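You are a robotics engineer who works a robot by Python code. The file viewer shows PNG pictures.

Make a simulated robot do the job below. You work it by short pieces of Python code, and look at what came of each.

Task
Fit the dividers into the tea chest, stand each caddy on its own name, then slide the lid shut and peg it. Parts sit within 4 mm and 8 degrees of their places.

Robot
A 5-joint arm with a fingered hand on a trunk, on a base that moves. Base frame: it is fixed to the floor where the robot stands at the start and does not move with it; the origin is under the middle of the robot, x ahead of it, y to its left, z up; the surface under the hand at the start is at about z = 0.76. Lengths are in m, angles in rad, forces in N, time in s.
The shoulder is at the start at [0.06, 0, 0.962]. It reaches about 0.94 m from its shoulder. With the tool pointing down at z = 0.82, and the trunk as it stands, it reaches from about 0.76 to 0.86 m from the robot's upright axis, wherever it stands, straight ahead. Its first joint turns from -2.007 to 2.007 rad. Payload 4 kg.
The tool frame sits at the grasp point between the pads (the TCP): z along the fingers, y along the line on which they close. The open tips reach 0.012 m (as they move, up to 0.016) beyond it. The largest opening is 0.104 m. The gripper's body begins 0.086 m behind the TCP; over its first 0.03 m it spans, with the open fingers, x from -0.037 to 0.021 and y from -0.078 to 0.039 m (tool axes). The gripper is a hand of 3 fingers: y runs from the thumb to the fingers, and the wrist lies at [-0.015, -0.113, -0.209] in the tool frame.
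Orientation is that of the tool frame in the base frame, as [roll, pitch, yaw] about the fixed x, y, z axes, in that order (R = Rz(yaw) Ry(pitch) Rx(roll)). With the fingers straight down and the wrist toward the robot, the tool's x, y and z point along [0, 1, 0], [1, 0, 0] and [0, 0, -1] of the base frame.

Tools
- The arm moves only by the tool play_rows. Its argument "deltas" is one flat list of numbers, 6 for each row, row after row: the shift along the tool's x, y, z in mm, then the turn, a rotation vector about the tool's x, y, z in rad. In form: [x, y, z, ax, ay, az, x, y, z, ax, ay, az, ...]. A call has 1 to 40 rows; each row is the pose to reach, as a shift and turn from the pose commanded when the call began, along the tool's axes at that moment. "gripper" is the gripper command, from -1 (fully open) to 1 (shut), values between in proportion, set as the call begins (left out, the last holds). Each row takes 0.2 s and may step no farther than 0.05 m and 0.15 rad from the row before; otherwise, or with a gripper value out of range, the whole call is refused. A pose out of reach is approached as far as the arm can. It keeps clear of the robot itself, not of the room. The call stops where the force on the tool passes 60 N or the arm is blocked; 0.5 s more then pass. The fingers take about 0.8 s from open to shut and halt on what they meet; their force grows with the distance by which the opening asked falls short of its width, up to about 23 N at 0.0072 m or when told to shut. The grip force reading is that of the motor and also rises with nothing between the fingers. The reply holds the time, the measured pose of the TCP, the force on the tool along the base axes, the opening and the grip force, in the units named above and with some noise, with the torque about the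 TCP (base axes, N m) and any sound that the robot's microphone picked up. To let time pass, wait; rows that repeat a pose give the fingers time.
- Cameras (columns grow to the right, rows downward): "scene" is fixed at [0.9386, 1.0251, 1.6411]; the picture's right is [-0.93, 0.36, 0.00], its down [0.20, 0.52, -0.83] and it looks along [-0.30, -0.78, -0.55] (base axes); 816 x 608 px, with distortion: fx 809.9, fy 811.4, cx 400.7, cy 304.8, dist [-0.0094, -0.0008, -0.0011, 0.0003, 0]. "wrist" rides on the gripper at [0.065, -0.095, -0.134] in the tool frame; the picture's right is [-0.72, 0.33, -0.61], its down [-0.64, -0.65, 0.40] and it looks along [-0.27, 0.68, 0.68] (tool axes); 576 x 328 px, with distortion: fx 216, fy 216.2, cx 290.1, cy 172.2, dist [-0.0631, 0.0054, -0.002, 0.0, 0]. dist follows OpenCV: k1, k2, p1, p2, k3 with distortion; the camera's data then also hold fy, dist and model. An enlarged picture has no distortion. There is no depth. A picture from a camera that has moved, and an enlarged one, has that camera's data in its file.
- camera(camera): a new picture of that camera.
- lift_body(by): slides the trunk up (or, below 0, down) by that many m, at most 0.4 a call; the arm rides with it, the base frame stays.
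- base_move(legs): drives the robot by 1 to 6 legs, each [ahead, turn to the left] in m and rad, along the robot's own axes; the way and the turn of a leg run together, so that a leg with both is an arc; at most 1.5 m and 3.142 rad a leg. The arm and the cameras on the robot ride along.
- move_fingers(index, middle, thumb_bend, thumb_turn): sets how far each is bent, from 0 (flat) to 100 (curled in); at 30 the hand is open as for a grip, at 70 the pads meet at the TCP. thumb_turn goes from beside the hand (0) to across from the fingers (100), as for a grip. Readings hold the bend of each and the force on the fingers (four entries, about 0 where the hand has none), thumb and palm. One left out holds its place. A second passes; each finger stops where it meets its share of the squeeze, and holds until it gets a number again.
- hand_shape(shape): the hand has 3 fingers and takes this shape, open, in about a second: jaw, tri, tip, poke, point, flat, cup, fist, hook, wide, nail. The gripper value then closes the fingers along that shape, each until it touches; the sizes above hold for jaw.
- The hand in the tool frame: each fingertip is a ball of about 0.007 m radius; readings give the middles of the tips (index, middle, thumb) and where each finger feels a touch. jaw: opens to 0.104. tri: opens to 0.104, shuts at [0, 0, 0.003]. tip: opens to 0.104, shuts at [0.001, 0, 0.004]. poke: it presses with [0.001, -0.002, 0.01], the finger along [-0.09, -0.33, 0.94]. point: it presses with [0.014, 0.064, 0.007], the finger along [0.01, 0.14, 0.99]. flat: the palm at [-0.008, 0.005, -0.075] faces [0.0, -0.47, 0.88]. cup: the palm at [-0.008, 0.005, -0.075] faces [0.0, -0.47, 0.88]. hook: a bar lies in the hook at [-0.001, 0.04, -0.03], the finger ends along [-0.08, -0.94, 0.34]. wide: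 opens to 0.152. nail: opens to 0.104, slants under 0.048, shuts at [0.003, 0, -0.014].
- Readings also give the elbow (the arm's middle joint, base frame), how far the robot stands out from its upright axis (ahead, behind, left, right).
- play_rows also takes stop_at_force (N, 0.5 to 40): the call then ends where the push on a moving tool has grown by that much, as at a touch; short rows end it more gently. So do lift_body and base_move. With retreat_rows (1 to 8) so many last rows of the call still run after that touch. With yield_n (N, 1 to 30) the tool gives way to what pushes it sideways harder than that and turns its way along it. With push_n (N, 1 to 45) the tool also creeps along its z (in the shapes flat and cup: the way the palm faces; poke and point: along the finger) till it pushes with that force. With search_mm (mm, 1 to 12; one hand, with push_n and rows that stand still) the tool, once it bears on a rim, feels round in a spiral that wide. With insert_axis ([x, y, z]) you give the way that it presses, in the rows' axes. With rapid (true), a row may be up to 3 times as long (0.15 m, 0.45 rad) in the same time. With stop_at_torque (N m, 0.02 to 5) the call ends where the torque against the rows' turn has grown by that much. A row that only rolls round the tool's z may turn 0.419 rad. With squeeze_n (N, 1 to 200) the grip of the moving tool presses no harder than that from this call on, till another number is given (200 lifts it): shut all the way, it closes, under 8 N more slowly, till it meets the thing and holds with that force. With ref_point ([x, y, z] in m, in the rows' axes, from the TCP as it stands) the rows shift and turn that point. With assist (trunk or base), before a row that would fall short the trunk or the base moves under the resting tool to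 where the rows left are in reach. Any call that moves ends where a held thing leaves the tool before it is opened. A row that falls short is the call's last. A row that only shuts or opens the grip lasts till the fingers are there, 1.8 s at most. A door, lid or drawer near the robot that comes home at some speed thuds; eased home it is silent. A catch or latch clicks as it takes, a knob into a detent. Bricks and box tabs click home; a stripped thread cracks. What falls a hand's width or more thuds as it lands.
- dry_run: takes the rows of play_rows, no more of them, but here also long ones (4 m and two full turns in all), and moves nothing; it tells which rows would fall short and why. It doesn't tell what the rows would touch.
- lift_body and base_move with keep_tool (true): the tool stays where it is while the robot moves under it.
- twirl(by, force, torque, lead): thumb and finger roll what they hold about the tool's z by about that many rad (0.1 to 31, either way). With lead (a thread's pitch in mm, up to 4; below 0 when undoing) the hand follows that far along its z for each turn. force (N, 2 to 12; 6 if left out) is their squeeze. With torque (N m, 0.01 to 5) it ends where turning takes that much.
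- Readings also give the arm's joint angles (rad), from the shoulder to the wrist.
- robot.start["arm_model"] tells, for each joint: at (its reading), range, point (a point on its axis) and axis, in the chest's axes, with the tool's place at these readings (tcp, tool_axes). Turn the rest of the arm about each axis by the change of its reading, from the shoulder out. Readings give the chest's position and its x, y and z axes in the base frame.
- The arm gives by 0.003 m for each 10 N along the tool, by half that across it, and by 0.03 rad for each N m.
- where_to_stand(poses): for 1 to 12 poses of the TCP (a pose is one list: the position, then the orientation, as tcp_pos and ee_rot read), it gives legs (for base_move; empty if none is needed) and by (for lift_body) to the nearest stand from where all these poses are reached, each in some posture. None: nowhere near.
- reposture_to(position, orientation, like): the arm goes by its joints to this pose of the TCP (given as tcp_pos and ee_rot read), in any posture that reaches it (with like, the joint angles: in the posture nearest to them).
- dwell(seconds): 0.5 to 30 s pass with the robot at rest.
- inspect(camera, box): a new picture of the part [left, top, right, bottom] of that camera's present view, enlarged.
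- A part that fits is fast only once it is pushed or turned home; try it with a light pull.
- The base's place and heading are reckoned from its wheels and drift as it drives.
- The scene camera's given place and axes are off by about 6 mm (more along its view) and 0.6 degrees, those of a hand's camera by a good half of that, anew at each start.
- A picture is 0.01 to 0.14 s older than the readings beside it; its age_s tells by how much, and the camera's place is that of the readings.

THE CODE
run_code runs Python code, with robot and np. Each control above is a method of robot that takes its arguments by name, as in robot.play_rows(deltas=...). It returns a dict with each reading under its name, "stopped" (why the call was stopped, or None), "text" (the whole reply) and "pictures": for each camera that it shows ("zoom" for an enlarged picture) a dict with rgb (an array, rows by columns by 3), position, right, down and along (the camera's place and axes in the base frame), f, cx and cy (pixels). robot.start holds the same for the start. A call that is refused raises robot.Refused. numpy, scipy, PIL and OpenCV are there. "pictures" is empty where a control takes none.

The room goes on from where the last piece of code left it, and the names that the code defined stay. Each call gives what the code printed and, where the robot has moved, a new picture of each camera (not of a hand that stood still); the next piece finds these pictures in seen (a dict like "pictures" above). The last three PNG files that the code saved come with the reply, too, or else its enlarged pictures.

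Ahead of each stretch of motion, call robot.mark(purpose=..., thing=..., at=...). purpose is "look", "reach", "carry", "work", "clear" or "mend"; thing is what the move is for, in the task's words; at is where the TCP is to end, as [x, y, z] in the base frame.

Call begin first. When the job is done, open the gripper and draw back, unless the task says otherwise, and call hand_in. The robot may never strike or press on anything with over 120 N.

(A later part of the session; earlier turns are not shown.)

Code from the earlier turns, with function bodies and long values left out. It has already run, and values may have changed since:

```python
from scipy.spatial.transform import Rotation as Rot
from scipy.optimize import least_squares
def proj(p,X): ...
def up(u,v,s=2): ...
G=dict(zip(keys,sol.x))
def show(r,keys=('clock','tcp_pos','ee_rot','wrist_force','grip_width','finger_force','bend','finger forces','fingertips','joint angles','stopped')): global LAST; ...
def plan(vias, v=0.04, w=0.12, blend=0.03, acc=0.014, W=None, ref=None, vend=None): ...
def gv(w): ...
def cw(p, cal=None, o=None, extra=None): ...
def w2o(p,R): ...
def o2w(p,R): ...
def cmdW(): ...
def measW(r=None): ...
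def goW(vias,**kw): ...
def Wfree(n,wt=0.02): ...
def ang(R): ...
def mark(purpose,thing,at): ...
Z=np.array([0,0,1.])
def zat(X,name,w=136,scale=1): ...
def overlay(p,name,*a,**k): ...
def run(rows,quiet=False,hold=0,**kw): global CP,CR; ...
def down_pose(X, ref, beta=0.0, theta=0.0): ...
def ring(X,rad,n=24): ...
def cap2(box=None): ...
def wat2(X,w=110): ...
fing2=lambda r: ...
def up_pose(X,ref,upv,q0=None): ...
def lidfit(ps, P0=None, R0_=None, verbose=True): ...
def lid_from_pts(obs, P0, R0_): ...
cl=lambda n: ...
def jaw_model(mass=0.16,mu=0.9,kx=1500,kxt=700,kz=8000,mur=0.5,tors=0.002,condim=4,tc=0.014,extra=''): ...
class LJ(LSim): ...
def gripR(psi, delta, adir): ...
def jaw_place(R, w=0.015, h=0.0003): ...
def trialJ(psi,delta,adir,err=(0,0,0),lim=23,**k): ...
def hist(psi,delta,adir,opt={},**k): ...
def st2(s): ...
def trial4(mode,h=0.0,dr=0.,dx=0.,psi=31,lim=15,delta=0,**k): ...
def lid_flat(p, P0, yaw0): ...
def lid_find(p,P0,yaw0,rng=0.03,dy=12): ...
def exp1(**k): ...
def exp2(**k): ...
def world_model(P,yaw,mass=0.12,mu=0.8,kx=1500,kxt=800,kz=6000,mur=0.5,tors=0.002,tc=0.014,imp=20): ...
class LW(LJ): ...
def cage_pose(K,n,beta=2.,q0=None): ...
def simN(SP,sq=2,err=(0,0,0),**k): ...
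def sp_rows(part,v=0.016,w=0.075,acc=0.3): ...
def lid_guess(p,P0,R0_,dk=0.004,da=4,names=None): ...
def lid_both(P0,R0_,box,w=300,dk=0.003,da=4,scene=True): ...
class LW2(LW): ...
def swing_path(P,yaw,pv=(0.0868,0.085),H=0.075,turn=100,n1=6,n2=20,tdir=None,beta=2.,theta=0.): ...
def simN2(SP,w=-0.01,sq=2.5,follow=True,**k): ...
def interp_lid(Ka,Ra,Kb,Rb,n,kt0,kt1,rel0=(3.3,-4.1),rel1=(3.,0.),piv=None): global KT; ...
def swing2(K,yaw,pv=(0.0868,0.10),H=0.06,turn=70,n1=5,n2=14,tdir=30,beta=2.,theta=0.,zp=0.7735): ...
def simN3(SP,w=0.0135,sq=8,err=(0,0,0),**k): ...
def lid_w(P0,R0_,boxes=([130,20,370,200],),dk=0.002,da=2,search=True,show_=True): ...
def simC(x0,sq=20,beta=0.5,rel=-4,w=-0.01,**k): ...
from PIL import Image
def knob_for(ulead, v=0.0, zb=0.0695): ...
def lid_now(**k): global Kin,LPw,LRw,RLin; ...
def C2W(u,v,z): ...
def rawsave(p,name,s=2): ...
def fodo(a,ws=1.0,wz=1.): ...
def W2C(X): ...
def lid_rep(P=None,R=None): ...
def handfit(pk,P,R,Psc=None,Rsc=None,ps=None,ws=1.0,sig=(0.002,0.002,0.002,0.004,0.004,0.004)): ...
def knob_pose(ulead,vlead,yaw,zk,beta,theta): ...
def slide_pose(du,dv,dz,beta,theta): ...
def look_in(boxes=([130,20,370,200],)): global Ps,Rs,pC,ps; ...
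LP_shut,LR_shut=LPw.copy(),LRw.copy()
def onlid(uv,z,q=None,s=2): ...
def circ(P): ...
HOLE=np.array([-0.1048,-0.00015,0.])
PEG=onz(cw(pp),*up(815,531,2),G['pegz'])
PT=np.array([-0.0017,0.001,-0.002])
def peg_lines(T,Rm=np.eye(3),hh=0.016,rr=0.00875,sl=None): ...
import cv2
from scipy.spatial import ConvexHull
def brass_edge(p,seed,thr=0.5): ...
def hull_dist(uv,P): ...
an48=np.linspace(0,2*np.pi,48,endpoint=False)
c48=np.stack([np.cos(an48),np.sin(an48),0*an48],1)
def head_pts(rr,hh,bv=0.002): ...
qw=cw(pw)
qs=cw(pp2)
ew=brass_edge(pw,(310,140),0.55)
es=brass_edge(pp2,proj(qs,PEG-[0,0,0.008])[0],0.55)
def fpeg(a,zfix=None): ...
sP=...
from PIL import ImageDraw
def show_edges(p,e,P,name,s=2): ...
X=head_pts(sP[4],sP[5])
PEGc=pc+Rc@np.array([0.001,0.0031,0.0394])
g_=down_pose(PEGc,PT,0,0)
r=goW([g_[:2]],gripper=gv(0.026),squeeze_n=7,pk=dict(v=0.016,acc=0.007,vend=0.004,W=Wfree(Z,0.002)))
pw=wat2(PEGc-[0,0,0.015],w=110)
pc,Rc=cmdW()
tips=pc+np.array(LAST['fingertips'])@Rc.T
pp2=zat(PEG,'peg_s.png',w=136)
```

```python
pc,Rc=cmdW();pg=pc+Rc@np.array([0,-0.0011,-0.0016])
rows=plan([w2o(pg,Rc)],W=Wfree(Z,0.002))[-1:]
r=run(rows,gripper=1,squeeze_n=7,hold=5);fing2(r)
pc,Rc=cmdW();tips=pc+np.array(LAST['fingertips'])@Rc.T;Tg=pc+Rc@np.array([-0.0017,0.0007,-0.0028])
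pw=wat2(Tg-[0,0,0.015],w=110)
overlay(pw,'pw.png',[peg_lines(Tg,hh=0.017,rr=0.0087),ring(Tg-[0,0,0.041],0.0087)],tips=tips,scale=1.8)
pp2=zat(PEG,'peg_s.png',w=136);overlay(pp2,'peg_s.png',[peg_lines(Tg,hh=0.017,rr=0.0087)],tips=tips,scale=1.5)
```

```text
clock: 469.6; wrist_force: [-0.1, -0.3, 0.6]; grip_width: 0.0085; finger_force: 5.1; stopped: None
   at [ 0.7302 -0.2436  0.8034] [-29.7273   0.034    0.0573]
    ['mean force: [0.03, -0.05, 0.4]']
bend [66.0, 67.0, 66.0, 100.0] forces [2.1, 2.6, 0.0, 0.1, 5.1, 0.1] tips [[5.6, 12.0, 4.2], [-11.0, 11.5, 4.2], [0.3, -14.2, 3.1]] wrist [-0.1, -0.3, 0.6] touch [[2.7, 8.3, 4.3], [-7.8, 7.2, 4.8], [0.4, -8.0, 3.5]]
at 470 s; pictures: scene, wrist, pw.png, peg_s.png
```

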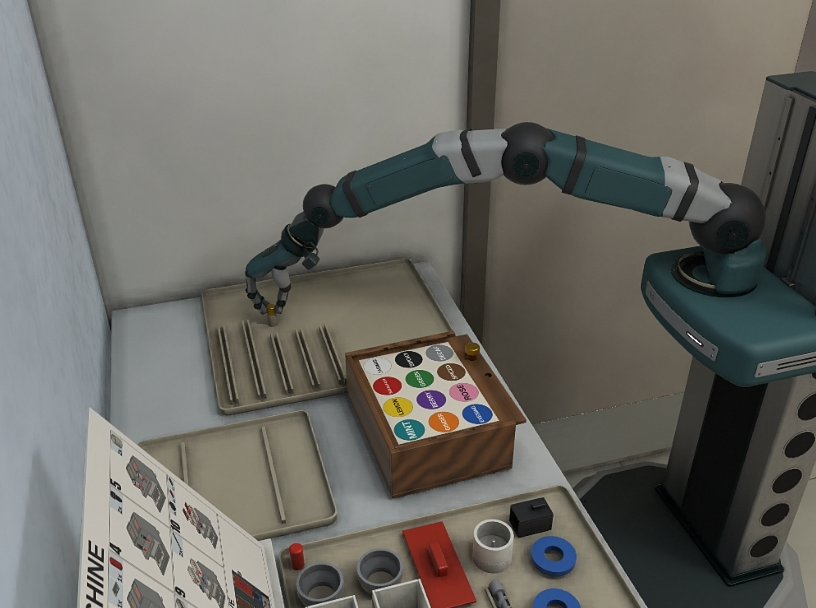

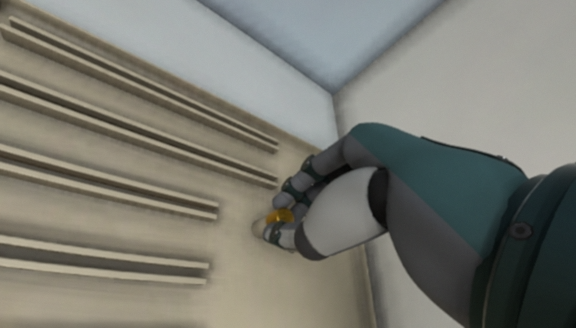

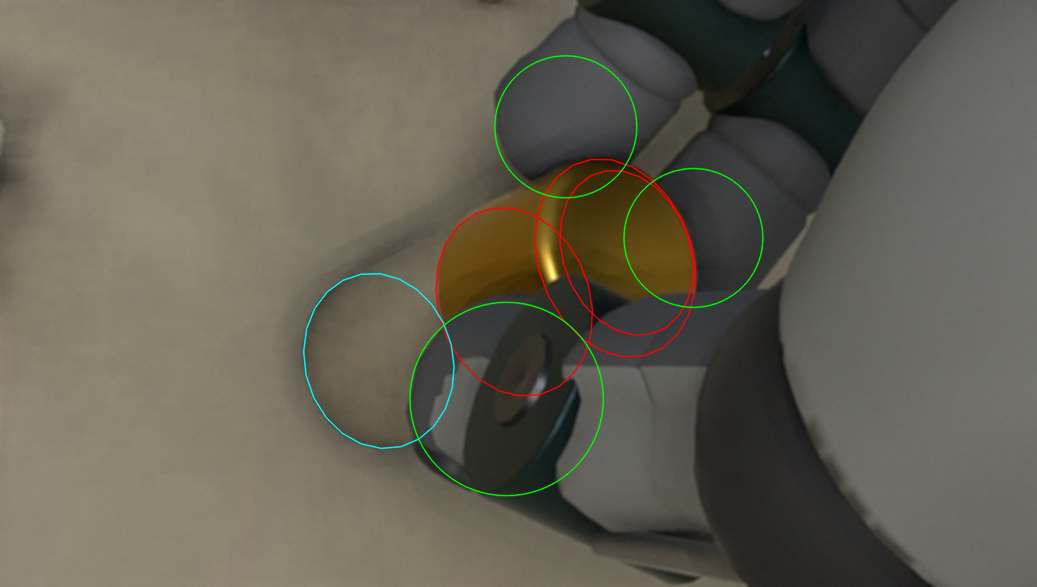

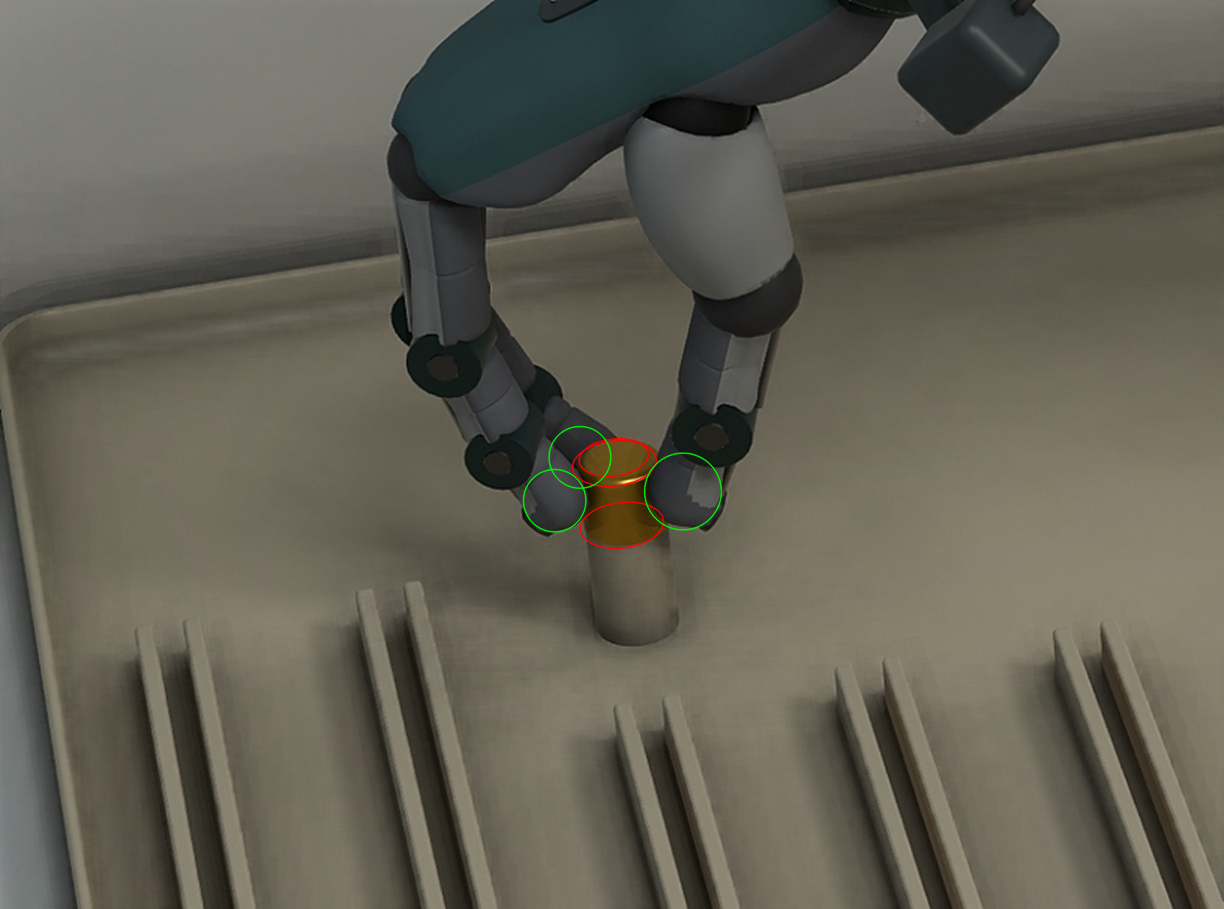

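```python
PIN=np.array([-0.0017,0.0004,-0.0028])
pc,Rc=cmdW();Hw=C2W(-0.1047,0,0.0753)
mark('carry','peg',Hw+[0,0,0.014])
r=goW([(pc+[0,0,0.045],Rc)],squeeze_n=8,pk=dict(v=0.012,acc=0.003,vend=0.008,W=Wfree(Z,0.002)));fing2(r)
pc,Rc=cmdW();tips=pc+np.array(LAST['fingertips'])@Rc.T;Tg=pc+Rc@PIN
pw=wat2(Tg-[0,0,0.022],w=110);rawsave(pw,'pw_raw.png')
pp2=zat(Tg-[0,0,0.03],'peg_s.png',w=136);rawsave(pp2,'peg_s.png')
```

```text
clock: 471.2; wrist_force: [-0.4, -1.2, 0.1]; grip_width: 0.008; finger_force: 5.8; stopped: None
   at [ 0.7294 -0.2473  0.8479] [-29.8419   0.034    0.    ]
bend [66.0, 67.0, 67.0, 100.0] forces [2.9, 3.0, 0.1, 0.0, 5.7, 0.0] tips [[5.6, 12.0, 4.2], [-11.2, 11.7, 3.3], [0.3, -14.2, 3.1]] wrist [-0.4, -1.2, 0.1] touch [[3.1, 7.9, 3.8], [-7.9, 7.3, 4.9], [-1.1, -8.0, 4.8]]
at 471 s; pictures: scene, wrist, pw_raw.png, peg_s.png
```

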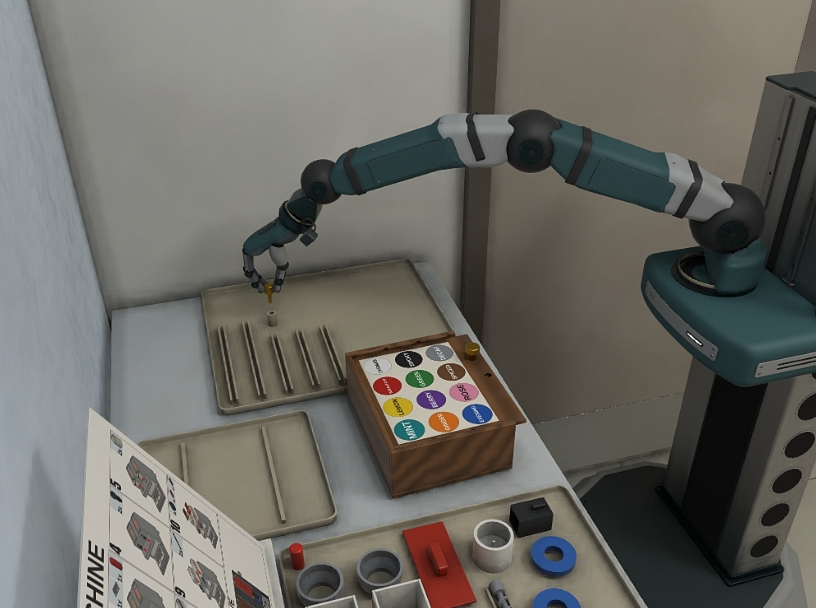

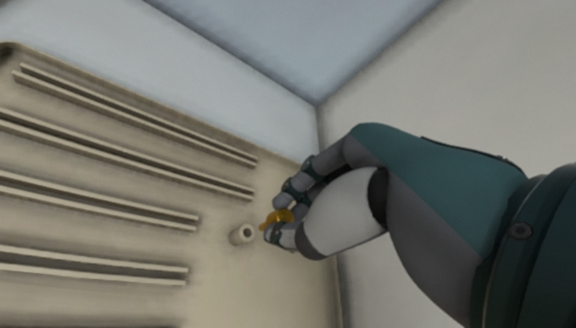

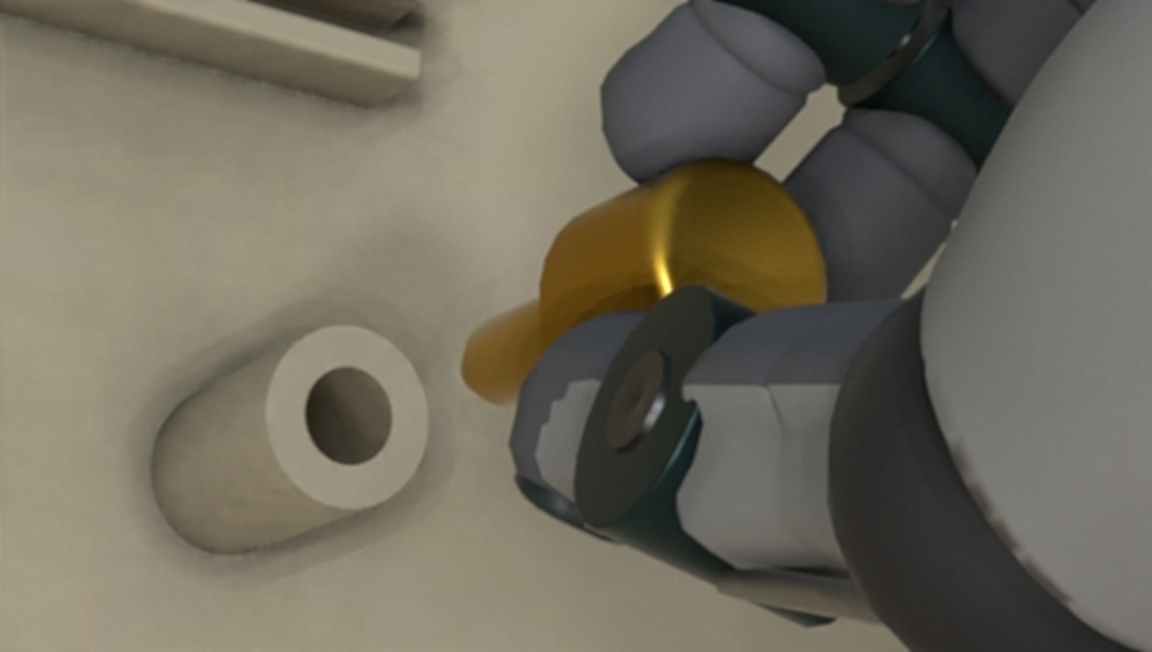

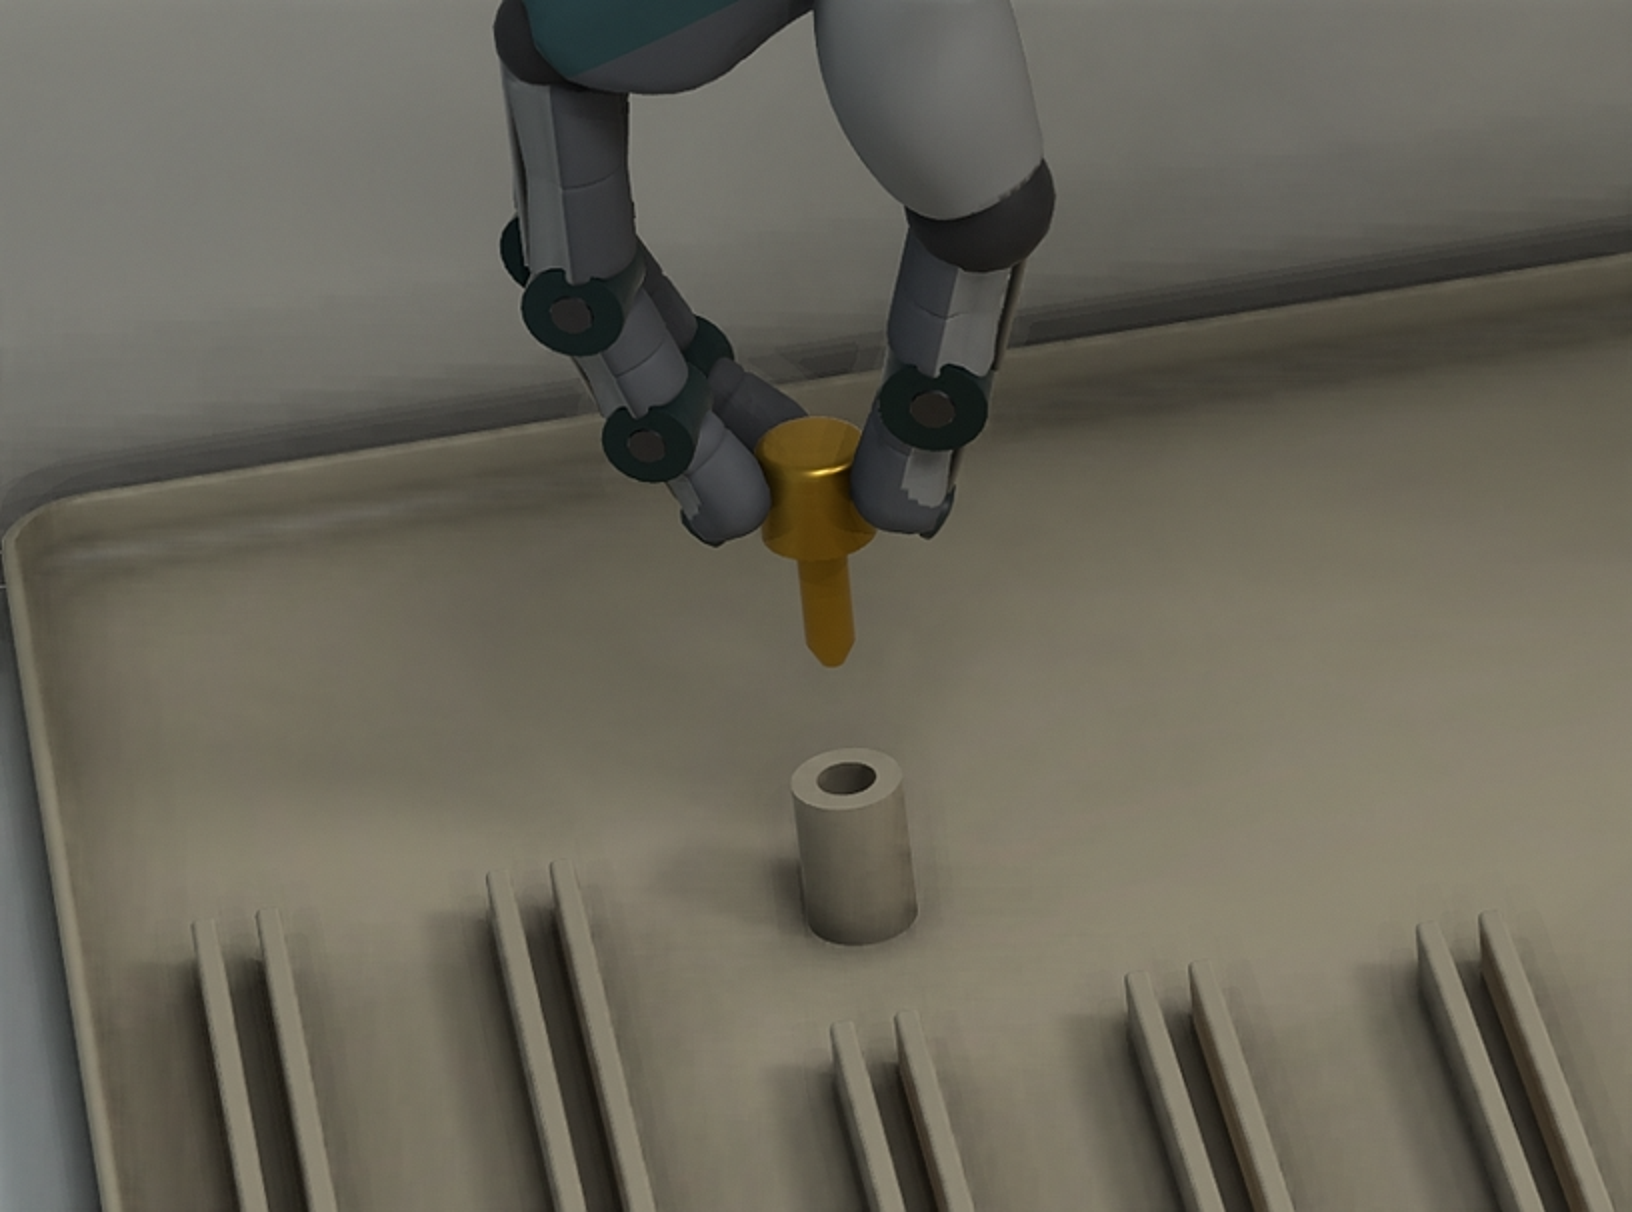

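```python
def peg_parts(L1=0.036,L2=0.0405,rs=0.0039,rt=0.0018): return head_pts(0.0087,0.017),np.concatenate([c48*rs+[0,0,-0.017],c48*rs+[0,0,-L1],c48*rt+[0,0,-L2]])
def U(l): return np.array([up(*p_,2) for p_ in l])
wH=U([(541,290),(546,255),(566,224),(610,198),(680,165),(720,158),(760,170),(800,205),(820,245),(826,285)]);wS=U([(530,302),(495,317),(472,338),(461,368),(475,392),(500,404)])
sH=U([(757,442),(775,425),(815,417),(850,424),(763,532),(780,553),(795,559),(855,553),(872,538)]);sS=U([(799,570),(805,640),(820,663),(832,667),(845,662),(855,635),(849,565)])
qw=cw(pw);qs=cw(pp2);pc,Rc=cmdW()
def fp(a):
    Rm=Rot.from_rotvec([a[3],a[4],0]).as_matrix();T=pc+Rc@a[:3];H,S=peg_parts(a[7],a[8],a[9]);H=H@Rm.T+T;S=S@Rm.T+T;d=qs['right']*a[5]+qs['down']*a[6]
    return np.r_[hull_dist(wH,proj(qw,H)),hull_dist(wS,proj(qw,S)),hull_dist(sH,proj(qs,H+d)),hull_dist(sS,proj(qs,S+d)),(a[:3]-PIN)/0.001]
s=least_squares(fp,np.r_[PIN,0,0,0,0,0.036,0.0405,0.0039],x_scale=1e-3);a=s.x
print(np.round(a*1000,1),np.round(s.fun,1));Rm=Rot.from_rotvec([a[3],a[4],0]).as_matrix()
PIN=a[:3].copy();PAX=Rc.T@Rm[:,2];PL1,PL2,PRS=a[7:10];PTIP=PIN-PAX*PL2;print(PIN,PAX,PTIP)
```

```text
[ -1.9   0.8  -2.5 -12.2 -15.3   1.7  -1.7  36.5  41.1   3.9] [-1.7 -0.2  0.6  1.2  0.8 -0.5 -1.3 -0.4  0.1  0.4 -0.1  0.2 -0.2  0.2  0.2  0.1  0.1 -0.4 -1.6 -1.3 -0.2 -1.4 -0.9 -0.1 -0.7 -0.3  0.2  0.3 -0.6  0.3 -0.2
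  0.2 -0.2  0.4  0.3]
[-0.0019  0.0008 -0.0025] [ 0.0031 -0.0194 -0.9998] [-0.002   0.0016  0.0386]
at 471 s; pictures: none, as the robot has not moved
```

```python
HE=np.array([-0.001,-0.0025,0.])
v1=up_pose([0.665,-0.145,0.885],PTIP,PAX);v2=up_pose(Hw-HE+[0.005,-0.008,0.040],PTIP,PAX);v3=up_pose(Hw-HE+[0,0,0.007],PTIP,PAX)
print([ (np.round(v_[0],4),np.round(ang(v_[1]),1),round(v_[3],5)) for v_ in (v1,v2,v3)])
rows=plan([w2o(*v_[:2]) for v_ in (v1,v2,v3)],W=Wfree(Z,0.002),ref=PTIP,blend=0.03,vend=0.005,acc=0.012)
for p_,R_,q_ in rows: print(np.round(o2w(p_+R_@PTIP,R_)[0],3),end=' ')
r=run(rows,hold=1);fing2(r)
def peg_look():
    global pw,pp2
    pc,Rc=cmdW();Tp=pc+Rc@PTIP
    pw=wat2(Tp,w=96);pp2=zat(Tp+[0,0,0.012],'peg_s.png',w=136)
    H,S=peg_parts(PL1,PL2,PRS);Rm=Rot.align_vectors([Rc@PAX],[Z])[0].as_matrix();T=pc+Rc@PIN
    for p_,n_ in((pw,'pw.png'),(pp2,'peg_s.png')):
        q_=cw(p_);show_edges(p_,np.zeros((0,2)),[proj(q_,H@Rm.T+T),proj(q_,S@Rm.T+T),proj(q_,c48*0.0054+Hw-(HE if p_ is pw else 0))],n_)
peg_look()
```

```text
[(array([ 0.665 , -0.1429,  0.9237]), array([-25. ,   1.1,   0.2]), np.float64(0.0)), (array([0.4729, 0.1342, 0.9261]), array([-1.3,  1.1,  0.2]), np.float64(0.0)), (array([0.4678, 0.1422, 0.8931]), array([-0.3,  1.1,  0.2]), np.float64(0.0))]
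[ 0.725 -0.24   0.816] [ 0.715 -0.223  0.828] [ 0.699 -0.198  0.846] [ 0.681 -0.17   0.867] [ 0.662 -0.141  0.882] [ 0.641 -0.11   0.885] [ 0.618 -0.077  0.886] [ 0.596 -0.045  0.886] [ 0.574 -0.013  0.886] [0.552 0.019 0.886] [0.53  0.05  0.887] [0.511 0.078 0.887] [0.495 0.101 0.887] [0.481 0.121 0.887] [0.474 0.132 0.88 ] [0.471 0.137 0.868] [0.469 0.139 0.859] [0.469 0.14  0.854] clock: 475.1; wrist_force: [0.8, 0.1, -0.7]; grip_width: 0.0074; finger_force: 5.4; stopped: None
   at [0.466  0.1439 0.8931] [-0.2773  1.1799  0.3438]
bend [66.0, 66.0, 66.0, 100.0] forces [3.6, 3.4, 0.0, 0.1, 5.7, 0.0] tips [[5.6, 12.0, 4.2], [-10.7, 10.7, 4.6], [-1.1, -14.1, 3.6]] wrist [0.8, 0.1, -0.7] touch [[2.9, 8.4, 3.7], [-7.9, 7.3, 4.5], [-0.6, -8.4, 3.6]]
at 475 s; pictures: scene, wrist, pw.png, peg_s.png
```

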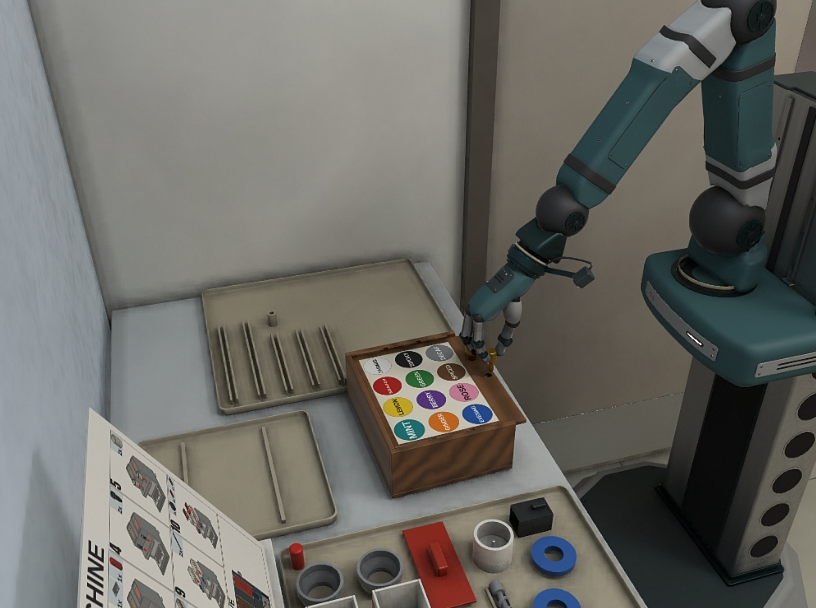

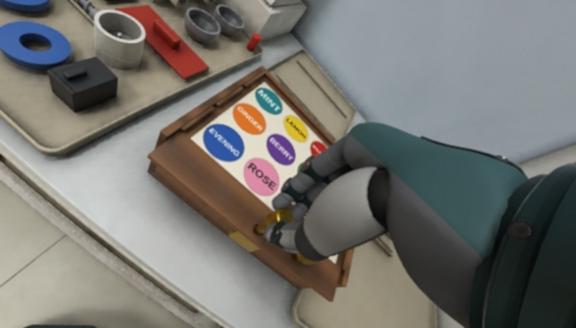

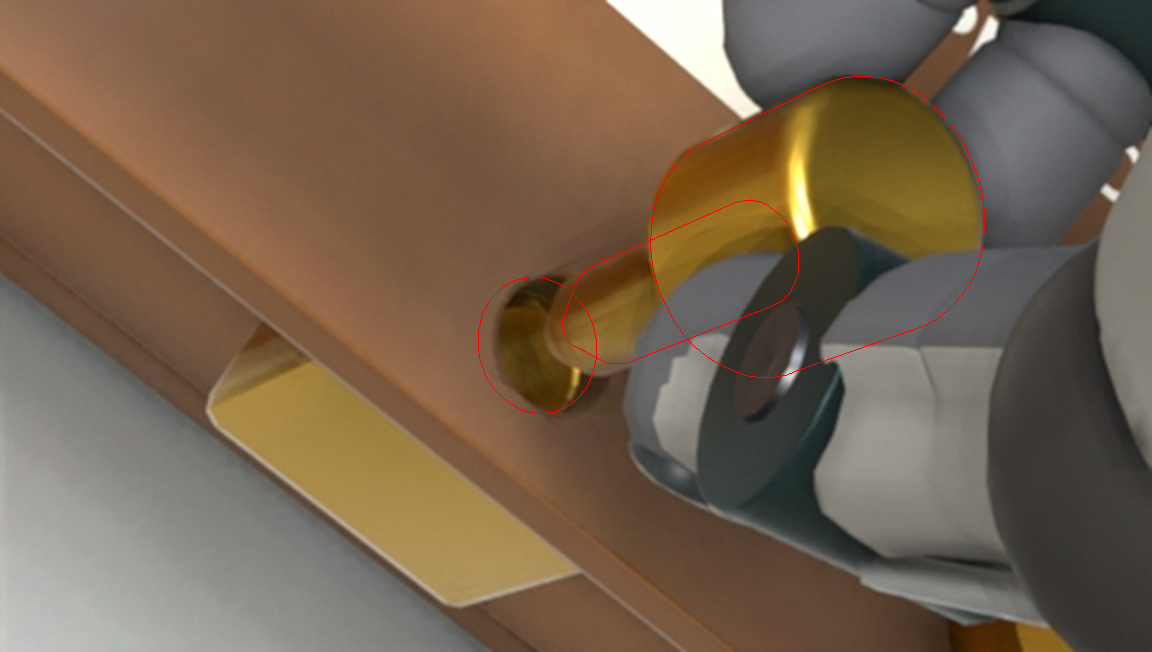

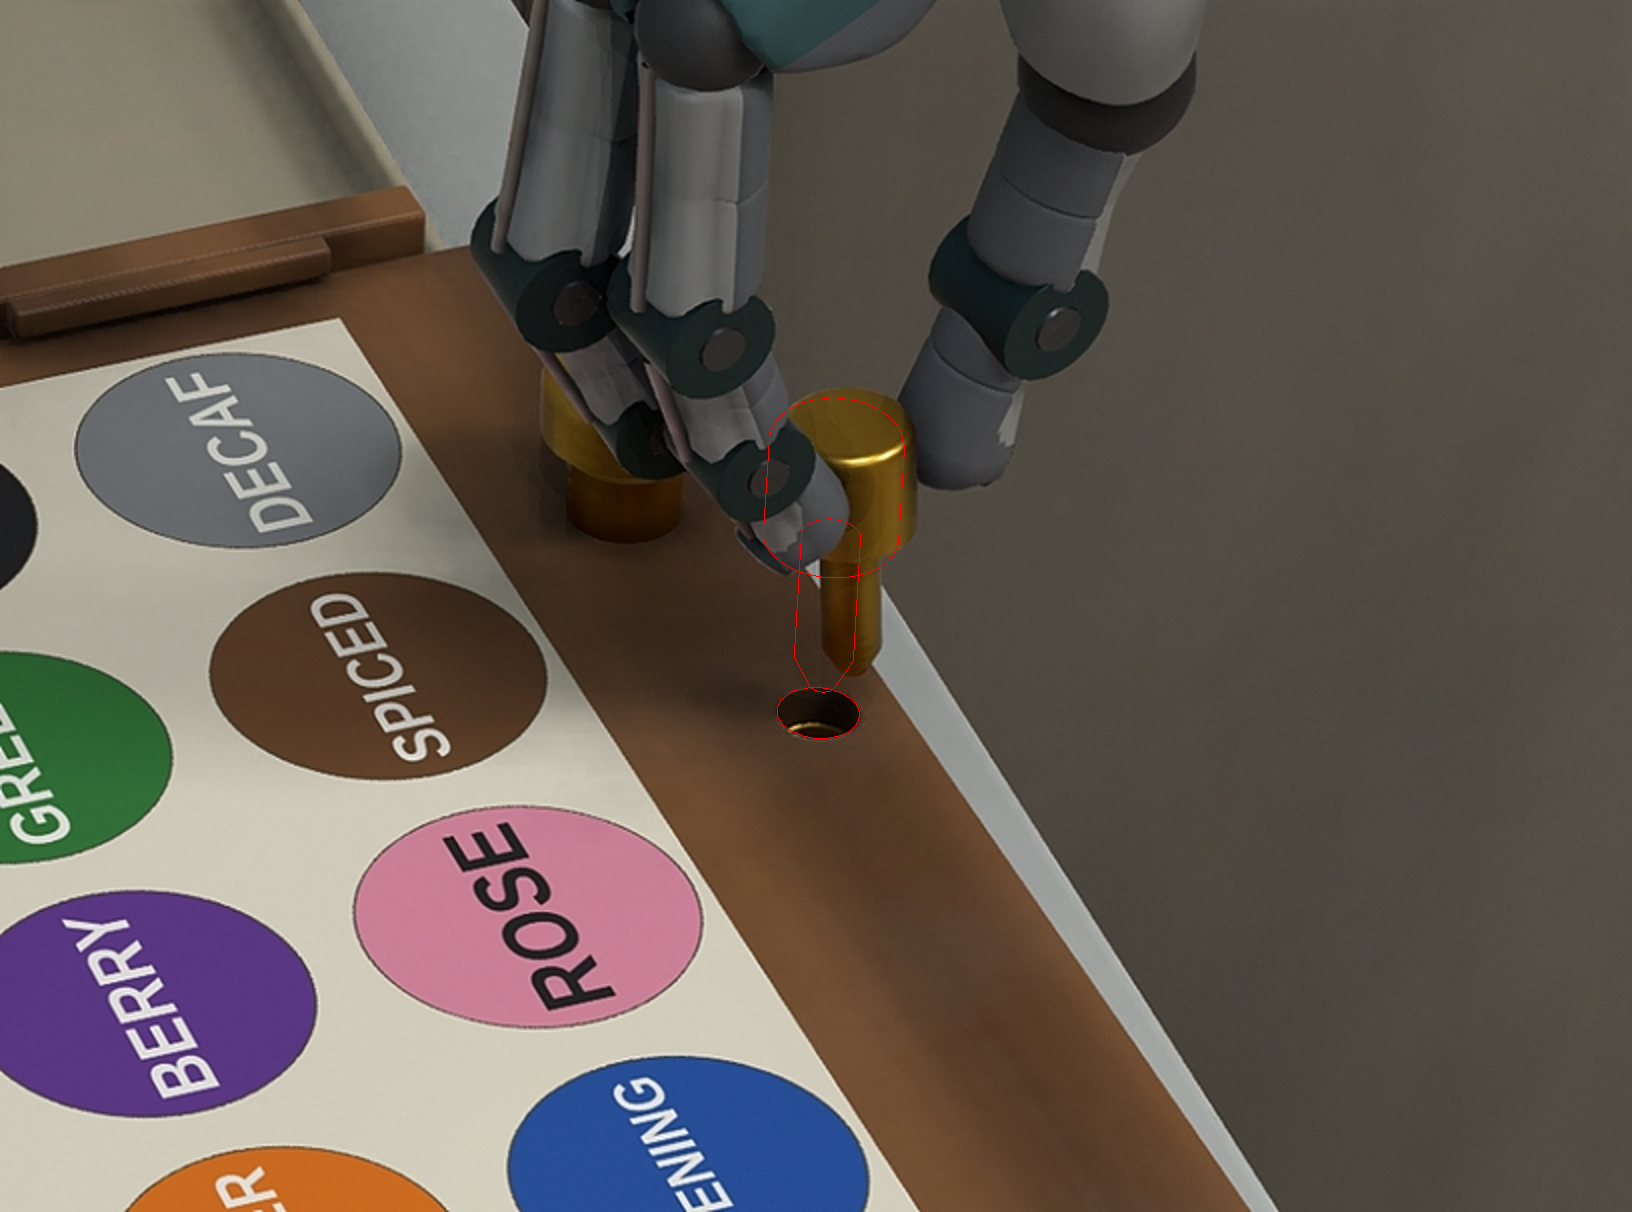

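```python
wH=U([(651,235),(660,188),(688,150),(760,112),(835,78),(865,74),(910,85),(955,125),(980,185),(985,235)]);wS=U([(645,243),(600,260),(570,277),(552,303),(545,328),(555,355),(580,372),(610,376)])
wO=U([(493,340),(503,300),(525,281),(555,275),(500,378),(525,405),(560,418),(595,400)])
sH=U([(790,402),(820,390),(850,388),(885,396),(910,420),(917,450),(916,525),(905,548),(885,558)]);sS=U([(821,570),(822,640),(840,671),(852,675),(865,671),(882,640),(882,570)])
qw=cw(pw);qs=cw(pp2);pc,Rc=cmdW()
def fp(a):
    Rm=Rot.from_rotvec([a[3],a[4],0]).as_matrix();T=pc+Rc@a[:3];H,S=peg_parts(PL1,PL2,PRS);H=H@Rm.T+T;S=S@Rm.T+T;d=a[5:8]
    return np.r_[hull_dist(wH,proj(qw,H)),hull_dist(wS,proj(qw,S)),hull_dist(wO,proj(qw,c48*0.0054+Hw-d)),hull_dist(sH,proj(qs,H+d)),hull_dist(sS,proj(qs,S+d)),(a[:3]-PIN)/0.001,a[7]/0.0015]
s=least_squares(fp,np.r_[PIN,0,0,HE],x_scale=1e-3);a=s.x
print(np.round(a*1000,1),np.round(s.fun,1));Rm=Rot.from_rotvec([a[3],a[4],0]).as_matrix()
PIN2=a[:3].copy();PAX2=Rc.T@Rm[:,2];PTIP2=PIN2-PAX2*PL2;HE2=a[5:8].copy();print(PIN2,PAX2,PTIP2)
print('tip from hole',np.round((pc+Rc@PTIP2+HE2-Hw)*1000,1),'top from hole',np.round((pc+Rc@PIN2+HE2-Hw)*1000,1),'meas-cmd',np.round((measW()[0]-pc)*1000,1))
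pl=cap2([170,70,350,210]);Pq,Rq=lidfit([pl],LP_shut-HE2+[-0.0015,-0.0027,-0.0015],LR_shut);print('hole by lid print',np.round((Hw-(Pq+Rq@HOLE))*1000,1))
```

```text
[-1.7  0.8 -3.4 32.  58.  -1.7 -1.3  0.1] [-1.5 -1.1 -0.1  0.6 -0.5 -0.7 -0.1  0.4 -0.8 -0.4  0.3  2.   0.7  0.6 -1.2 -1.9  1.1  1.4  0.3  1.4  1.3  1.8  1.1  0.5  2.1  1.3  1.1 -0.9 -1.8 -1.7 -1.1
  1.2  0.1  1.1  0.4 -0.6 -0.2 -1.1 -2.  -0.6  0.6  1.3  0.2 -0.  -0.9  0. ]
[-0.0017  0.0008 -0.0034] [-0.0286  0.0388 -0.9988] [-0.0005 -0.0008  0.0377]
tip from hole [-3.2  2.7  8.1] top from hole [-0.8  1.4 49.1] meas-cmd [-1.8  1.8  0. ]
lid [0.574  0.1341 0.848 ] yaw,pitch,roll [-2.74  0.12 -0.13] inliers 434 of 551
hole by lid print [-1.6 -1.2 -0.8]
at 475 s; pictures: 1214_zoom.png
```

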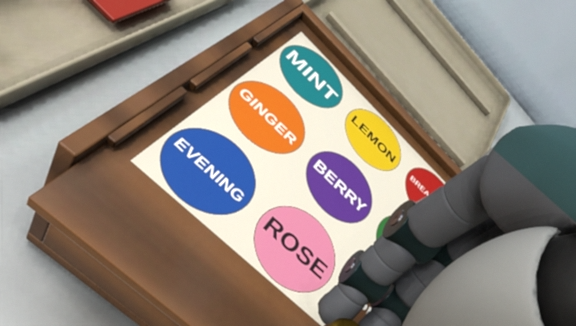

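```python
PIN,PAX,PTIP=PIN2,PAX2,PTIP2;HE=np.array([-0.001,-0.002,0.])
v1=up_pose(Hw-HE+[0,0,0.0055],PTIP,PAX);v2=up_pose(Hw-HE+[0,0,-0.0245],PTIP,PAX)
print([(np.round(v_[0],4),np.round(ang(v_[1]),1),round(v_[3],5)) for v_ in (v1,v2)])
mark('work','peg',v2[0])
rows=plan([w2o(*v_[:2]) for v_ in (v1,v2)],W=Wfree(Z,0.002),ref=PTIP,v=0.0035,w=0.03,blend=0.002,vend=0.0008,acc=0.002)
print(len(rows),[np.round((o2w(p_+R_@PTIP,R_)[0]+HE-Hw)*1000,1).tolist() for p_,R_,q_ in rows])
r=run(rows,stop_at_force=3);fing2(r)
peg_look()
```

```text
[(array([0.468 , 0.1413, 0.8905]), array([ 2.1, -2.2, -1.6]), np.float64(0.0)), (array([0.468 , 0.1413, 0.8605]), array([ 2.1, -2.2, -1.6]), np.float64(0.0))]
14 [[-1.9, 1.6, 7.5], [-1.1, 0.9, 6.6], [-0.2, 0.2, 5.5], [-0.0, -0.0, 2.9], [-0.0, -0.0, -0.5], [-0.0, -0.0, -3.8], [-0.0, -0.0, -7.1], [-0.0, -0.0, -10.5], [-0.0, -0.0, -13.8], [-0.0, -0.0, -17.2], [-0.0, -0.0, -20.1], [-0.0, -0.0, -22.3], [-0.0, -0.0, -23.8], [0.0, -0.0, -24.5]]
clock: 478.1; wrist_force: [1.0, -0.3, 0.9]; grip_width: 0.0074; finger_force: 5.4; stopped: None
   at [0.4674 0.1421 0.8604] [ 1.8426 -2.0966 -1.4324]
bend [66.0, 66.0, 66.0, 100.0] forces [4.0, 3.7, 0.1, 0.0, 5.9, 0.0] tips [[5.6, 12.0, 4.2], [-10.7, 10.7, 4.6], [0.1, -12.8, 2.6]] wrist [1.0, -0.3, 0.9] touch [[3.1, 7.5, 3.6], [-8.1, 7.1, 4.8], [-1.4, -8.0, 2.6]]
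at 478 s; pictures: scene, wrist, pw.png, peg_s.png
```

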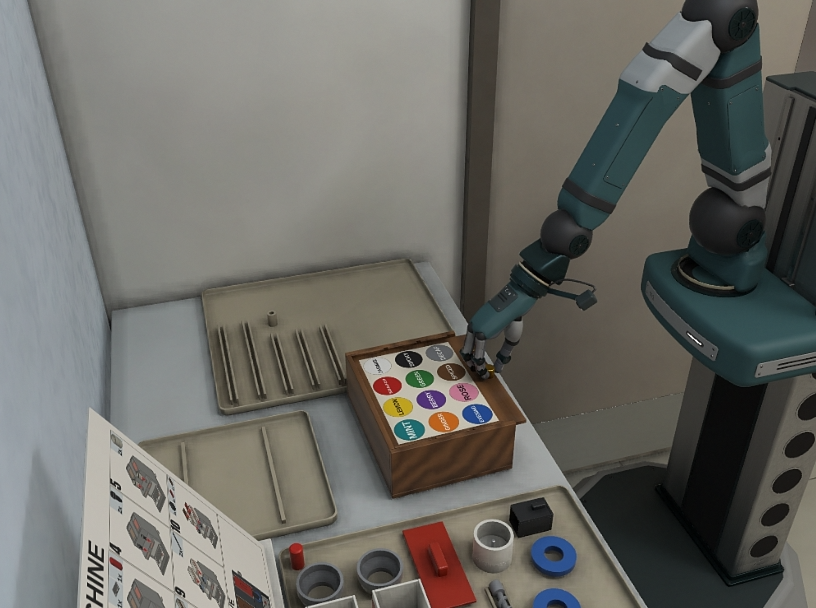

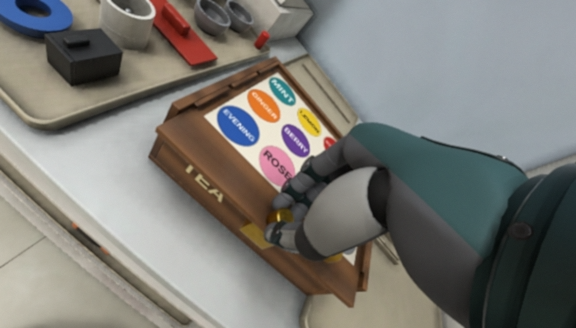

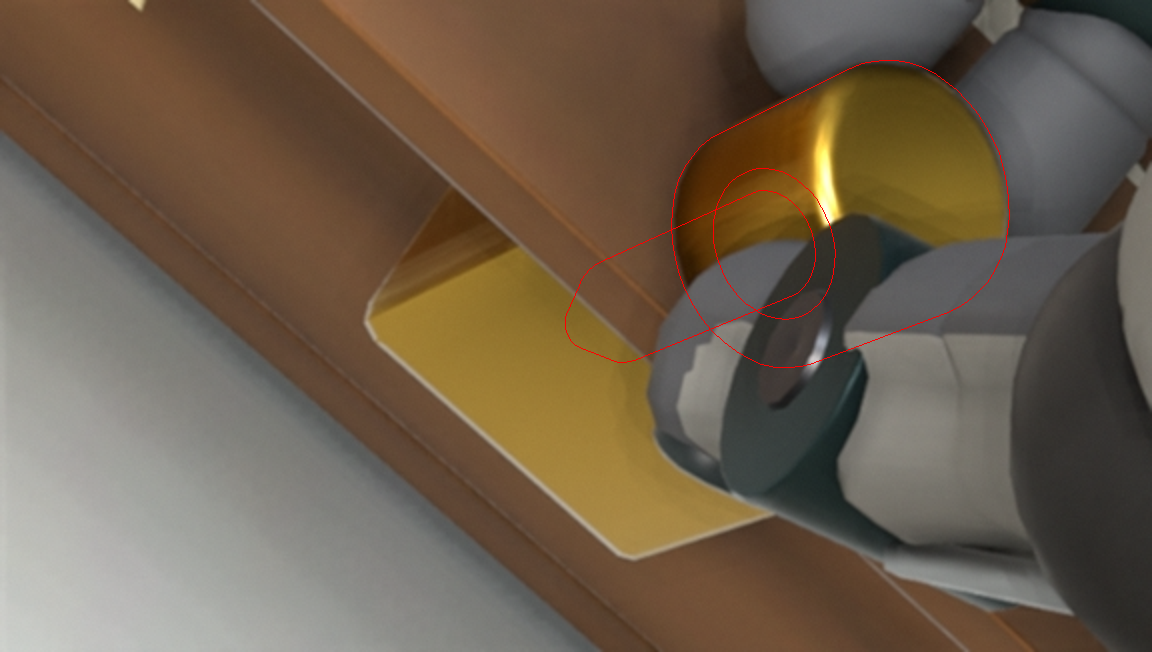

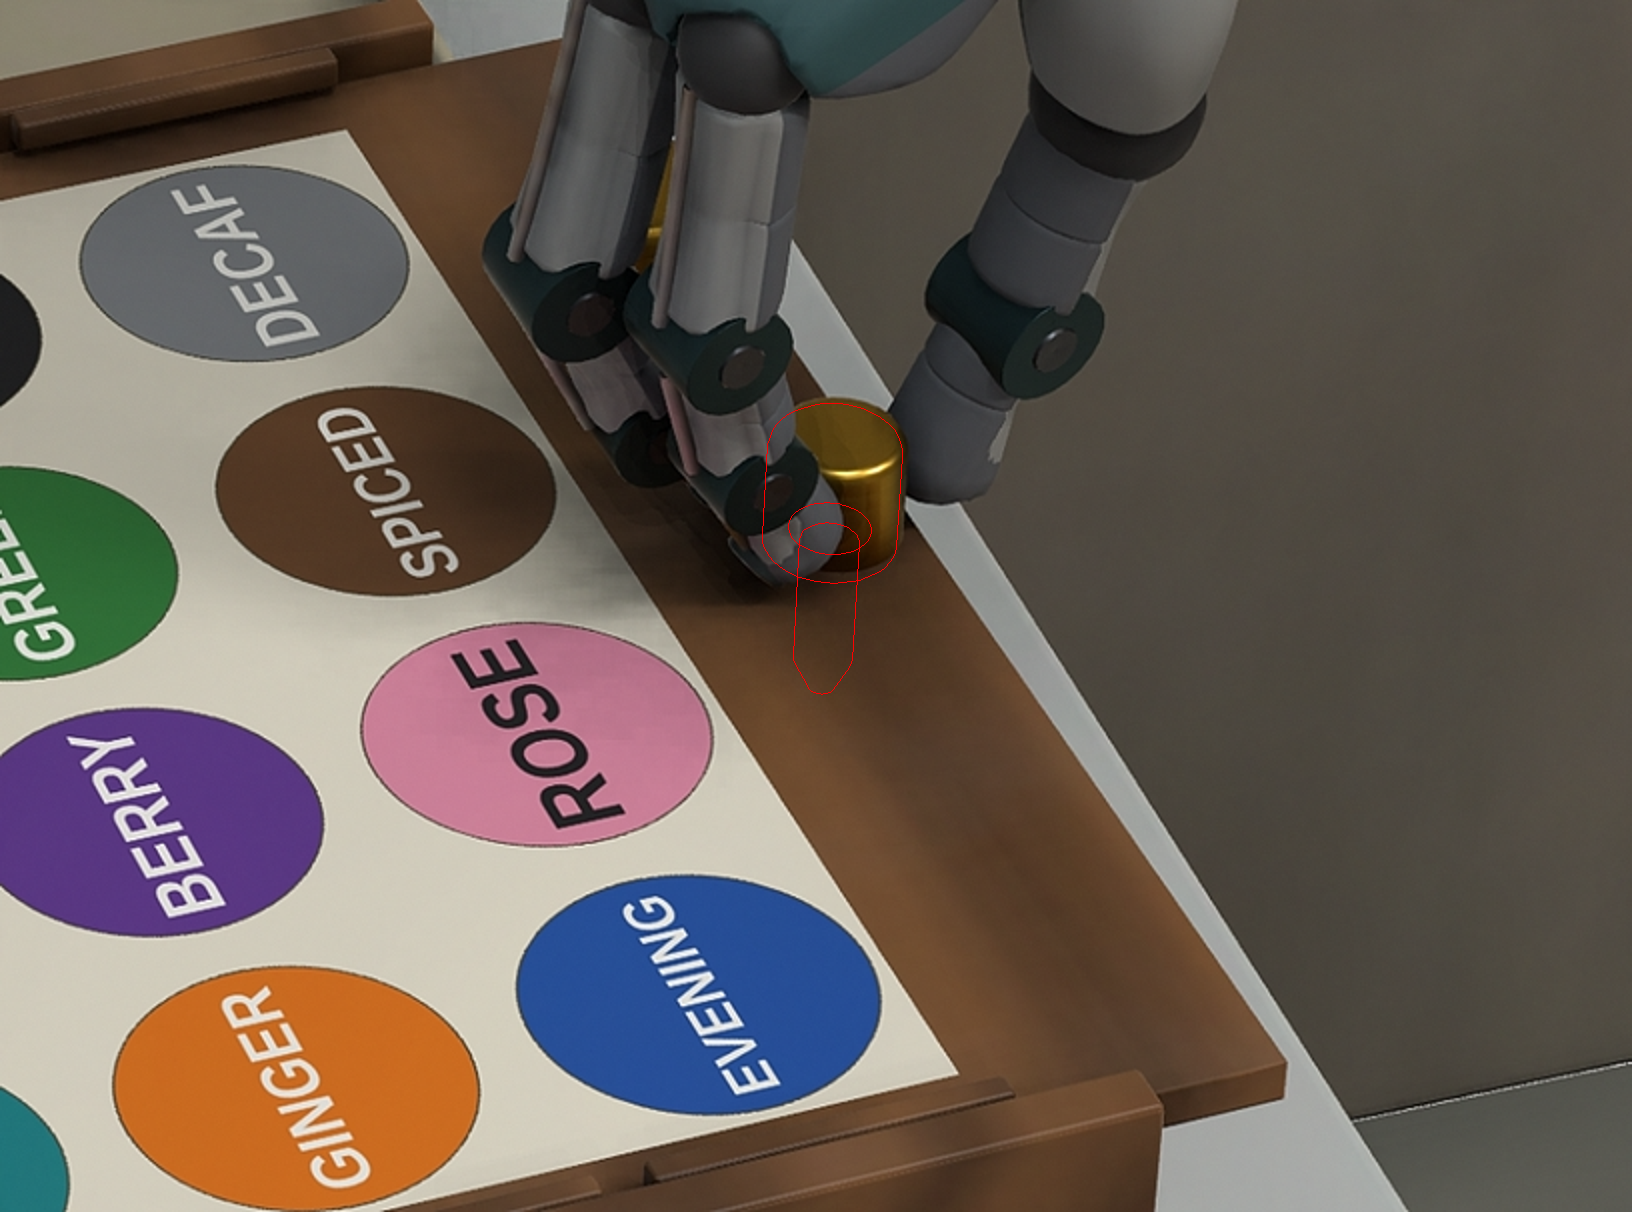

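```python
pc,Rc=cmdW()
rows=plan([w2o(pc-[0,0,0.002],Rc)],W=Wfree(Z,0.002),v=0.001,acc=0.001,vend=0.001)
r=run(rows,stop_at_force=3.5,hold=2);fing2(r)
pp2=zat(Hw+[0,0,0.01],'peg_s.png',w=136);q_=cw(pp2);H,S=peg_parts(PL1,PL2,PRS)
show_edges(pp2,np.zeros((0,2)),[proj(q_,H+Hw+[0,0,0.017])],'peg_s.png')
```

```text
clock: 479.3; wrist_force: [0.0, 0.5, 0.7]; grip_width: 0.008; finger_force: 8.4; stopped: stopped in row 3: the force on the tool changed by as much as was asked; the commanded pose now lies on the row's line, as far along as the tool got
   at [0.4675 0.1423 0.8601] [ 2.0145 -2.1539 -1.4324]
    ["stopped in row 3: the force on the tool changed by as much as was asked; the commanded pose now lies on the row's line, as far along as the tool got"]
cmd [0.4754 0.1392 0.8607] [3.1028 0.0283 1.6146] meas [0.4753, 0.1402, 0.8601] [3.104, 0.025, 1.613]
bend [67.0, 67.0, 66.0, 100.0] forces [5.4, 4.4, 0.0, 0.0, 8.0, 0.1] tips [[4.7, 11.9, 3.7], [-12.1, 9.8, 5.5], [-1.0, -13.7, 2.7]] wrist [0.0, 0.5, 0.7] touch [[2.8, 8.5, 3.9], [-8.1, 5.2, 5.0], [-1.8, -7.4, 2.9]]
at 479 s; pictures: scene, wrist, peg_s.png
```

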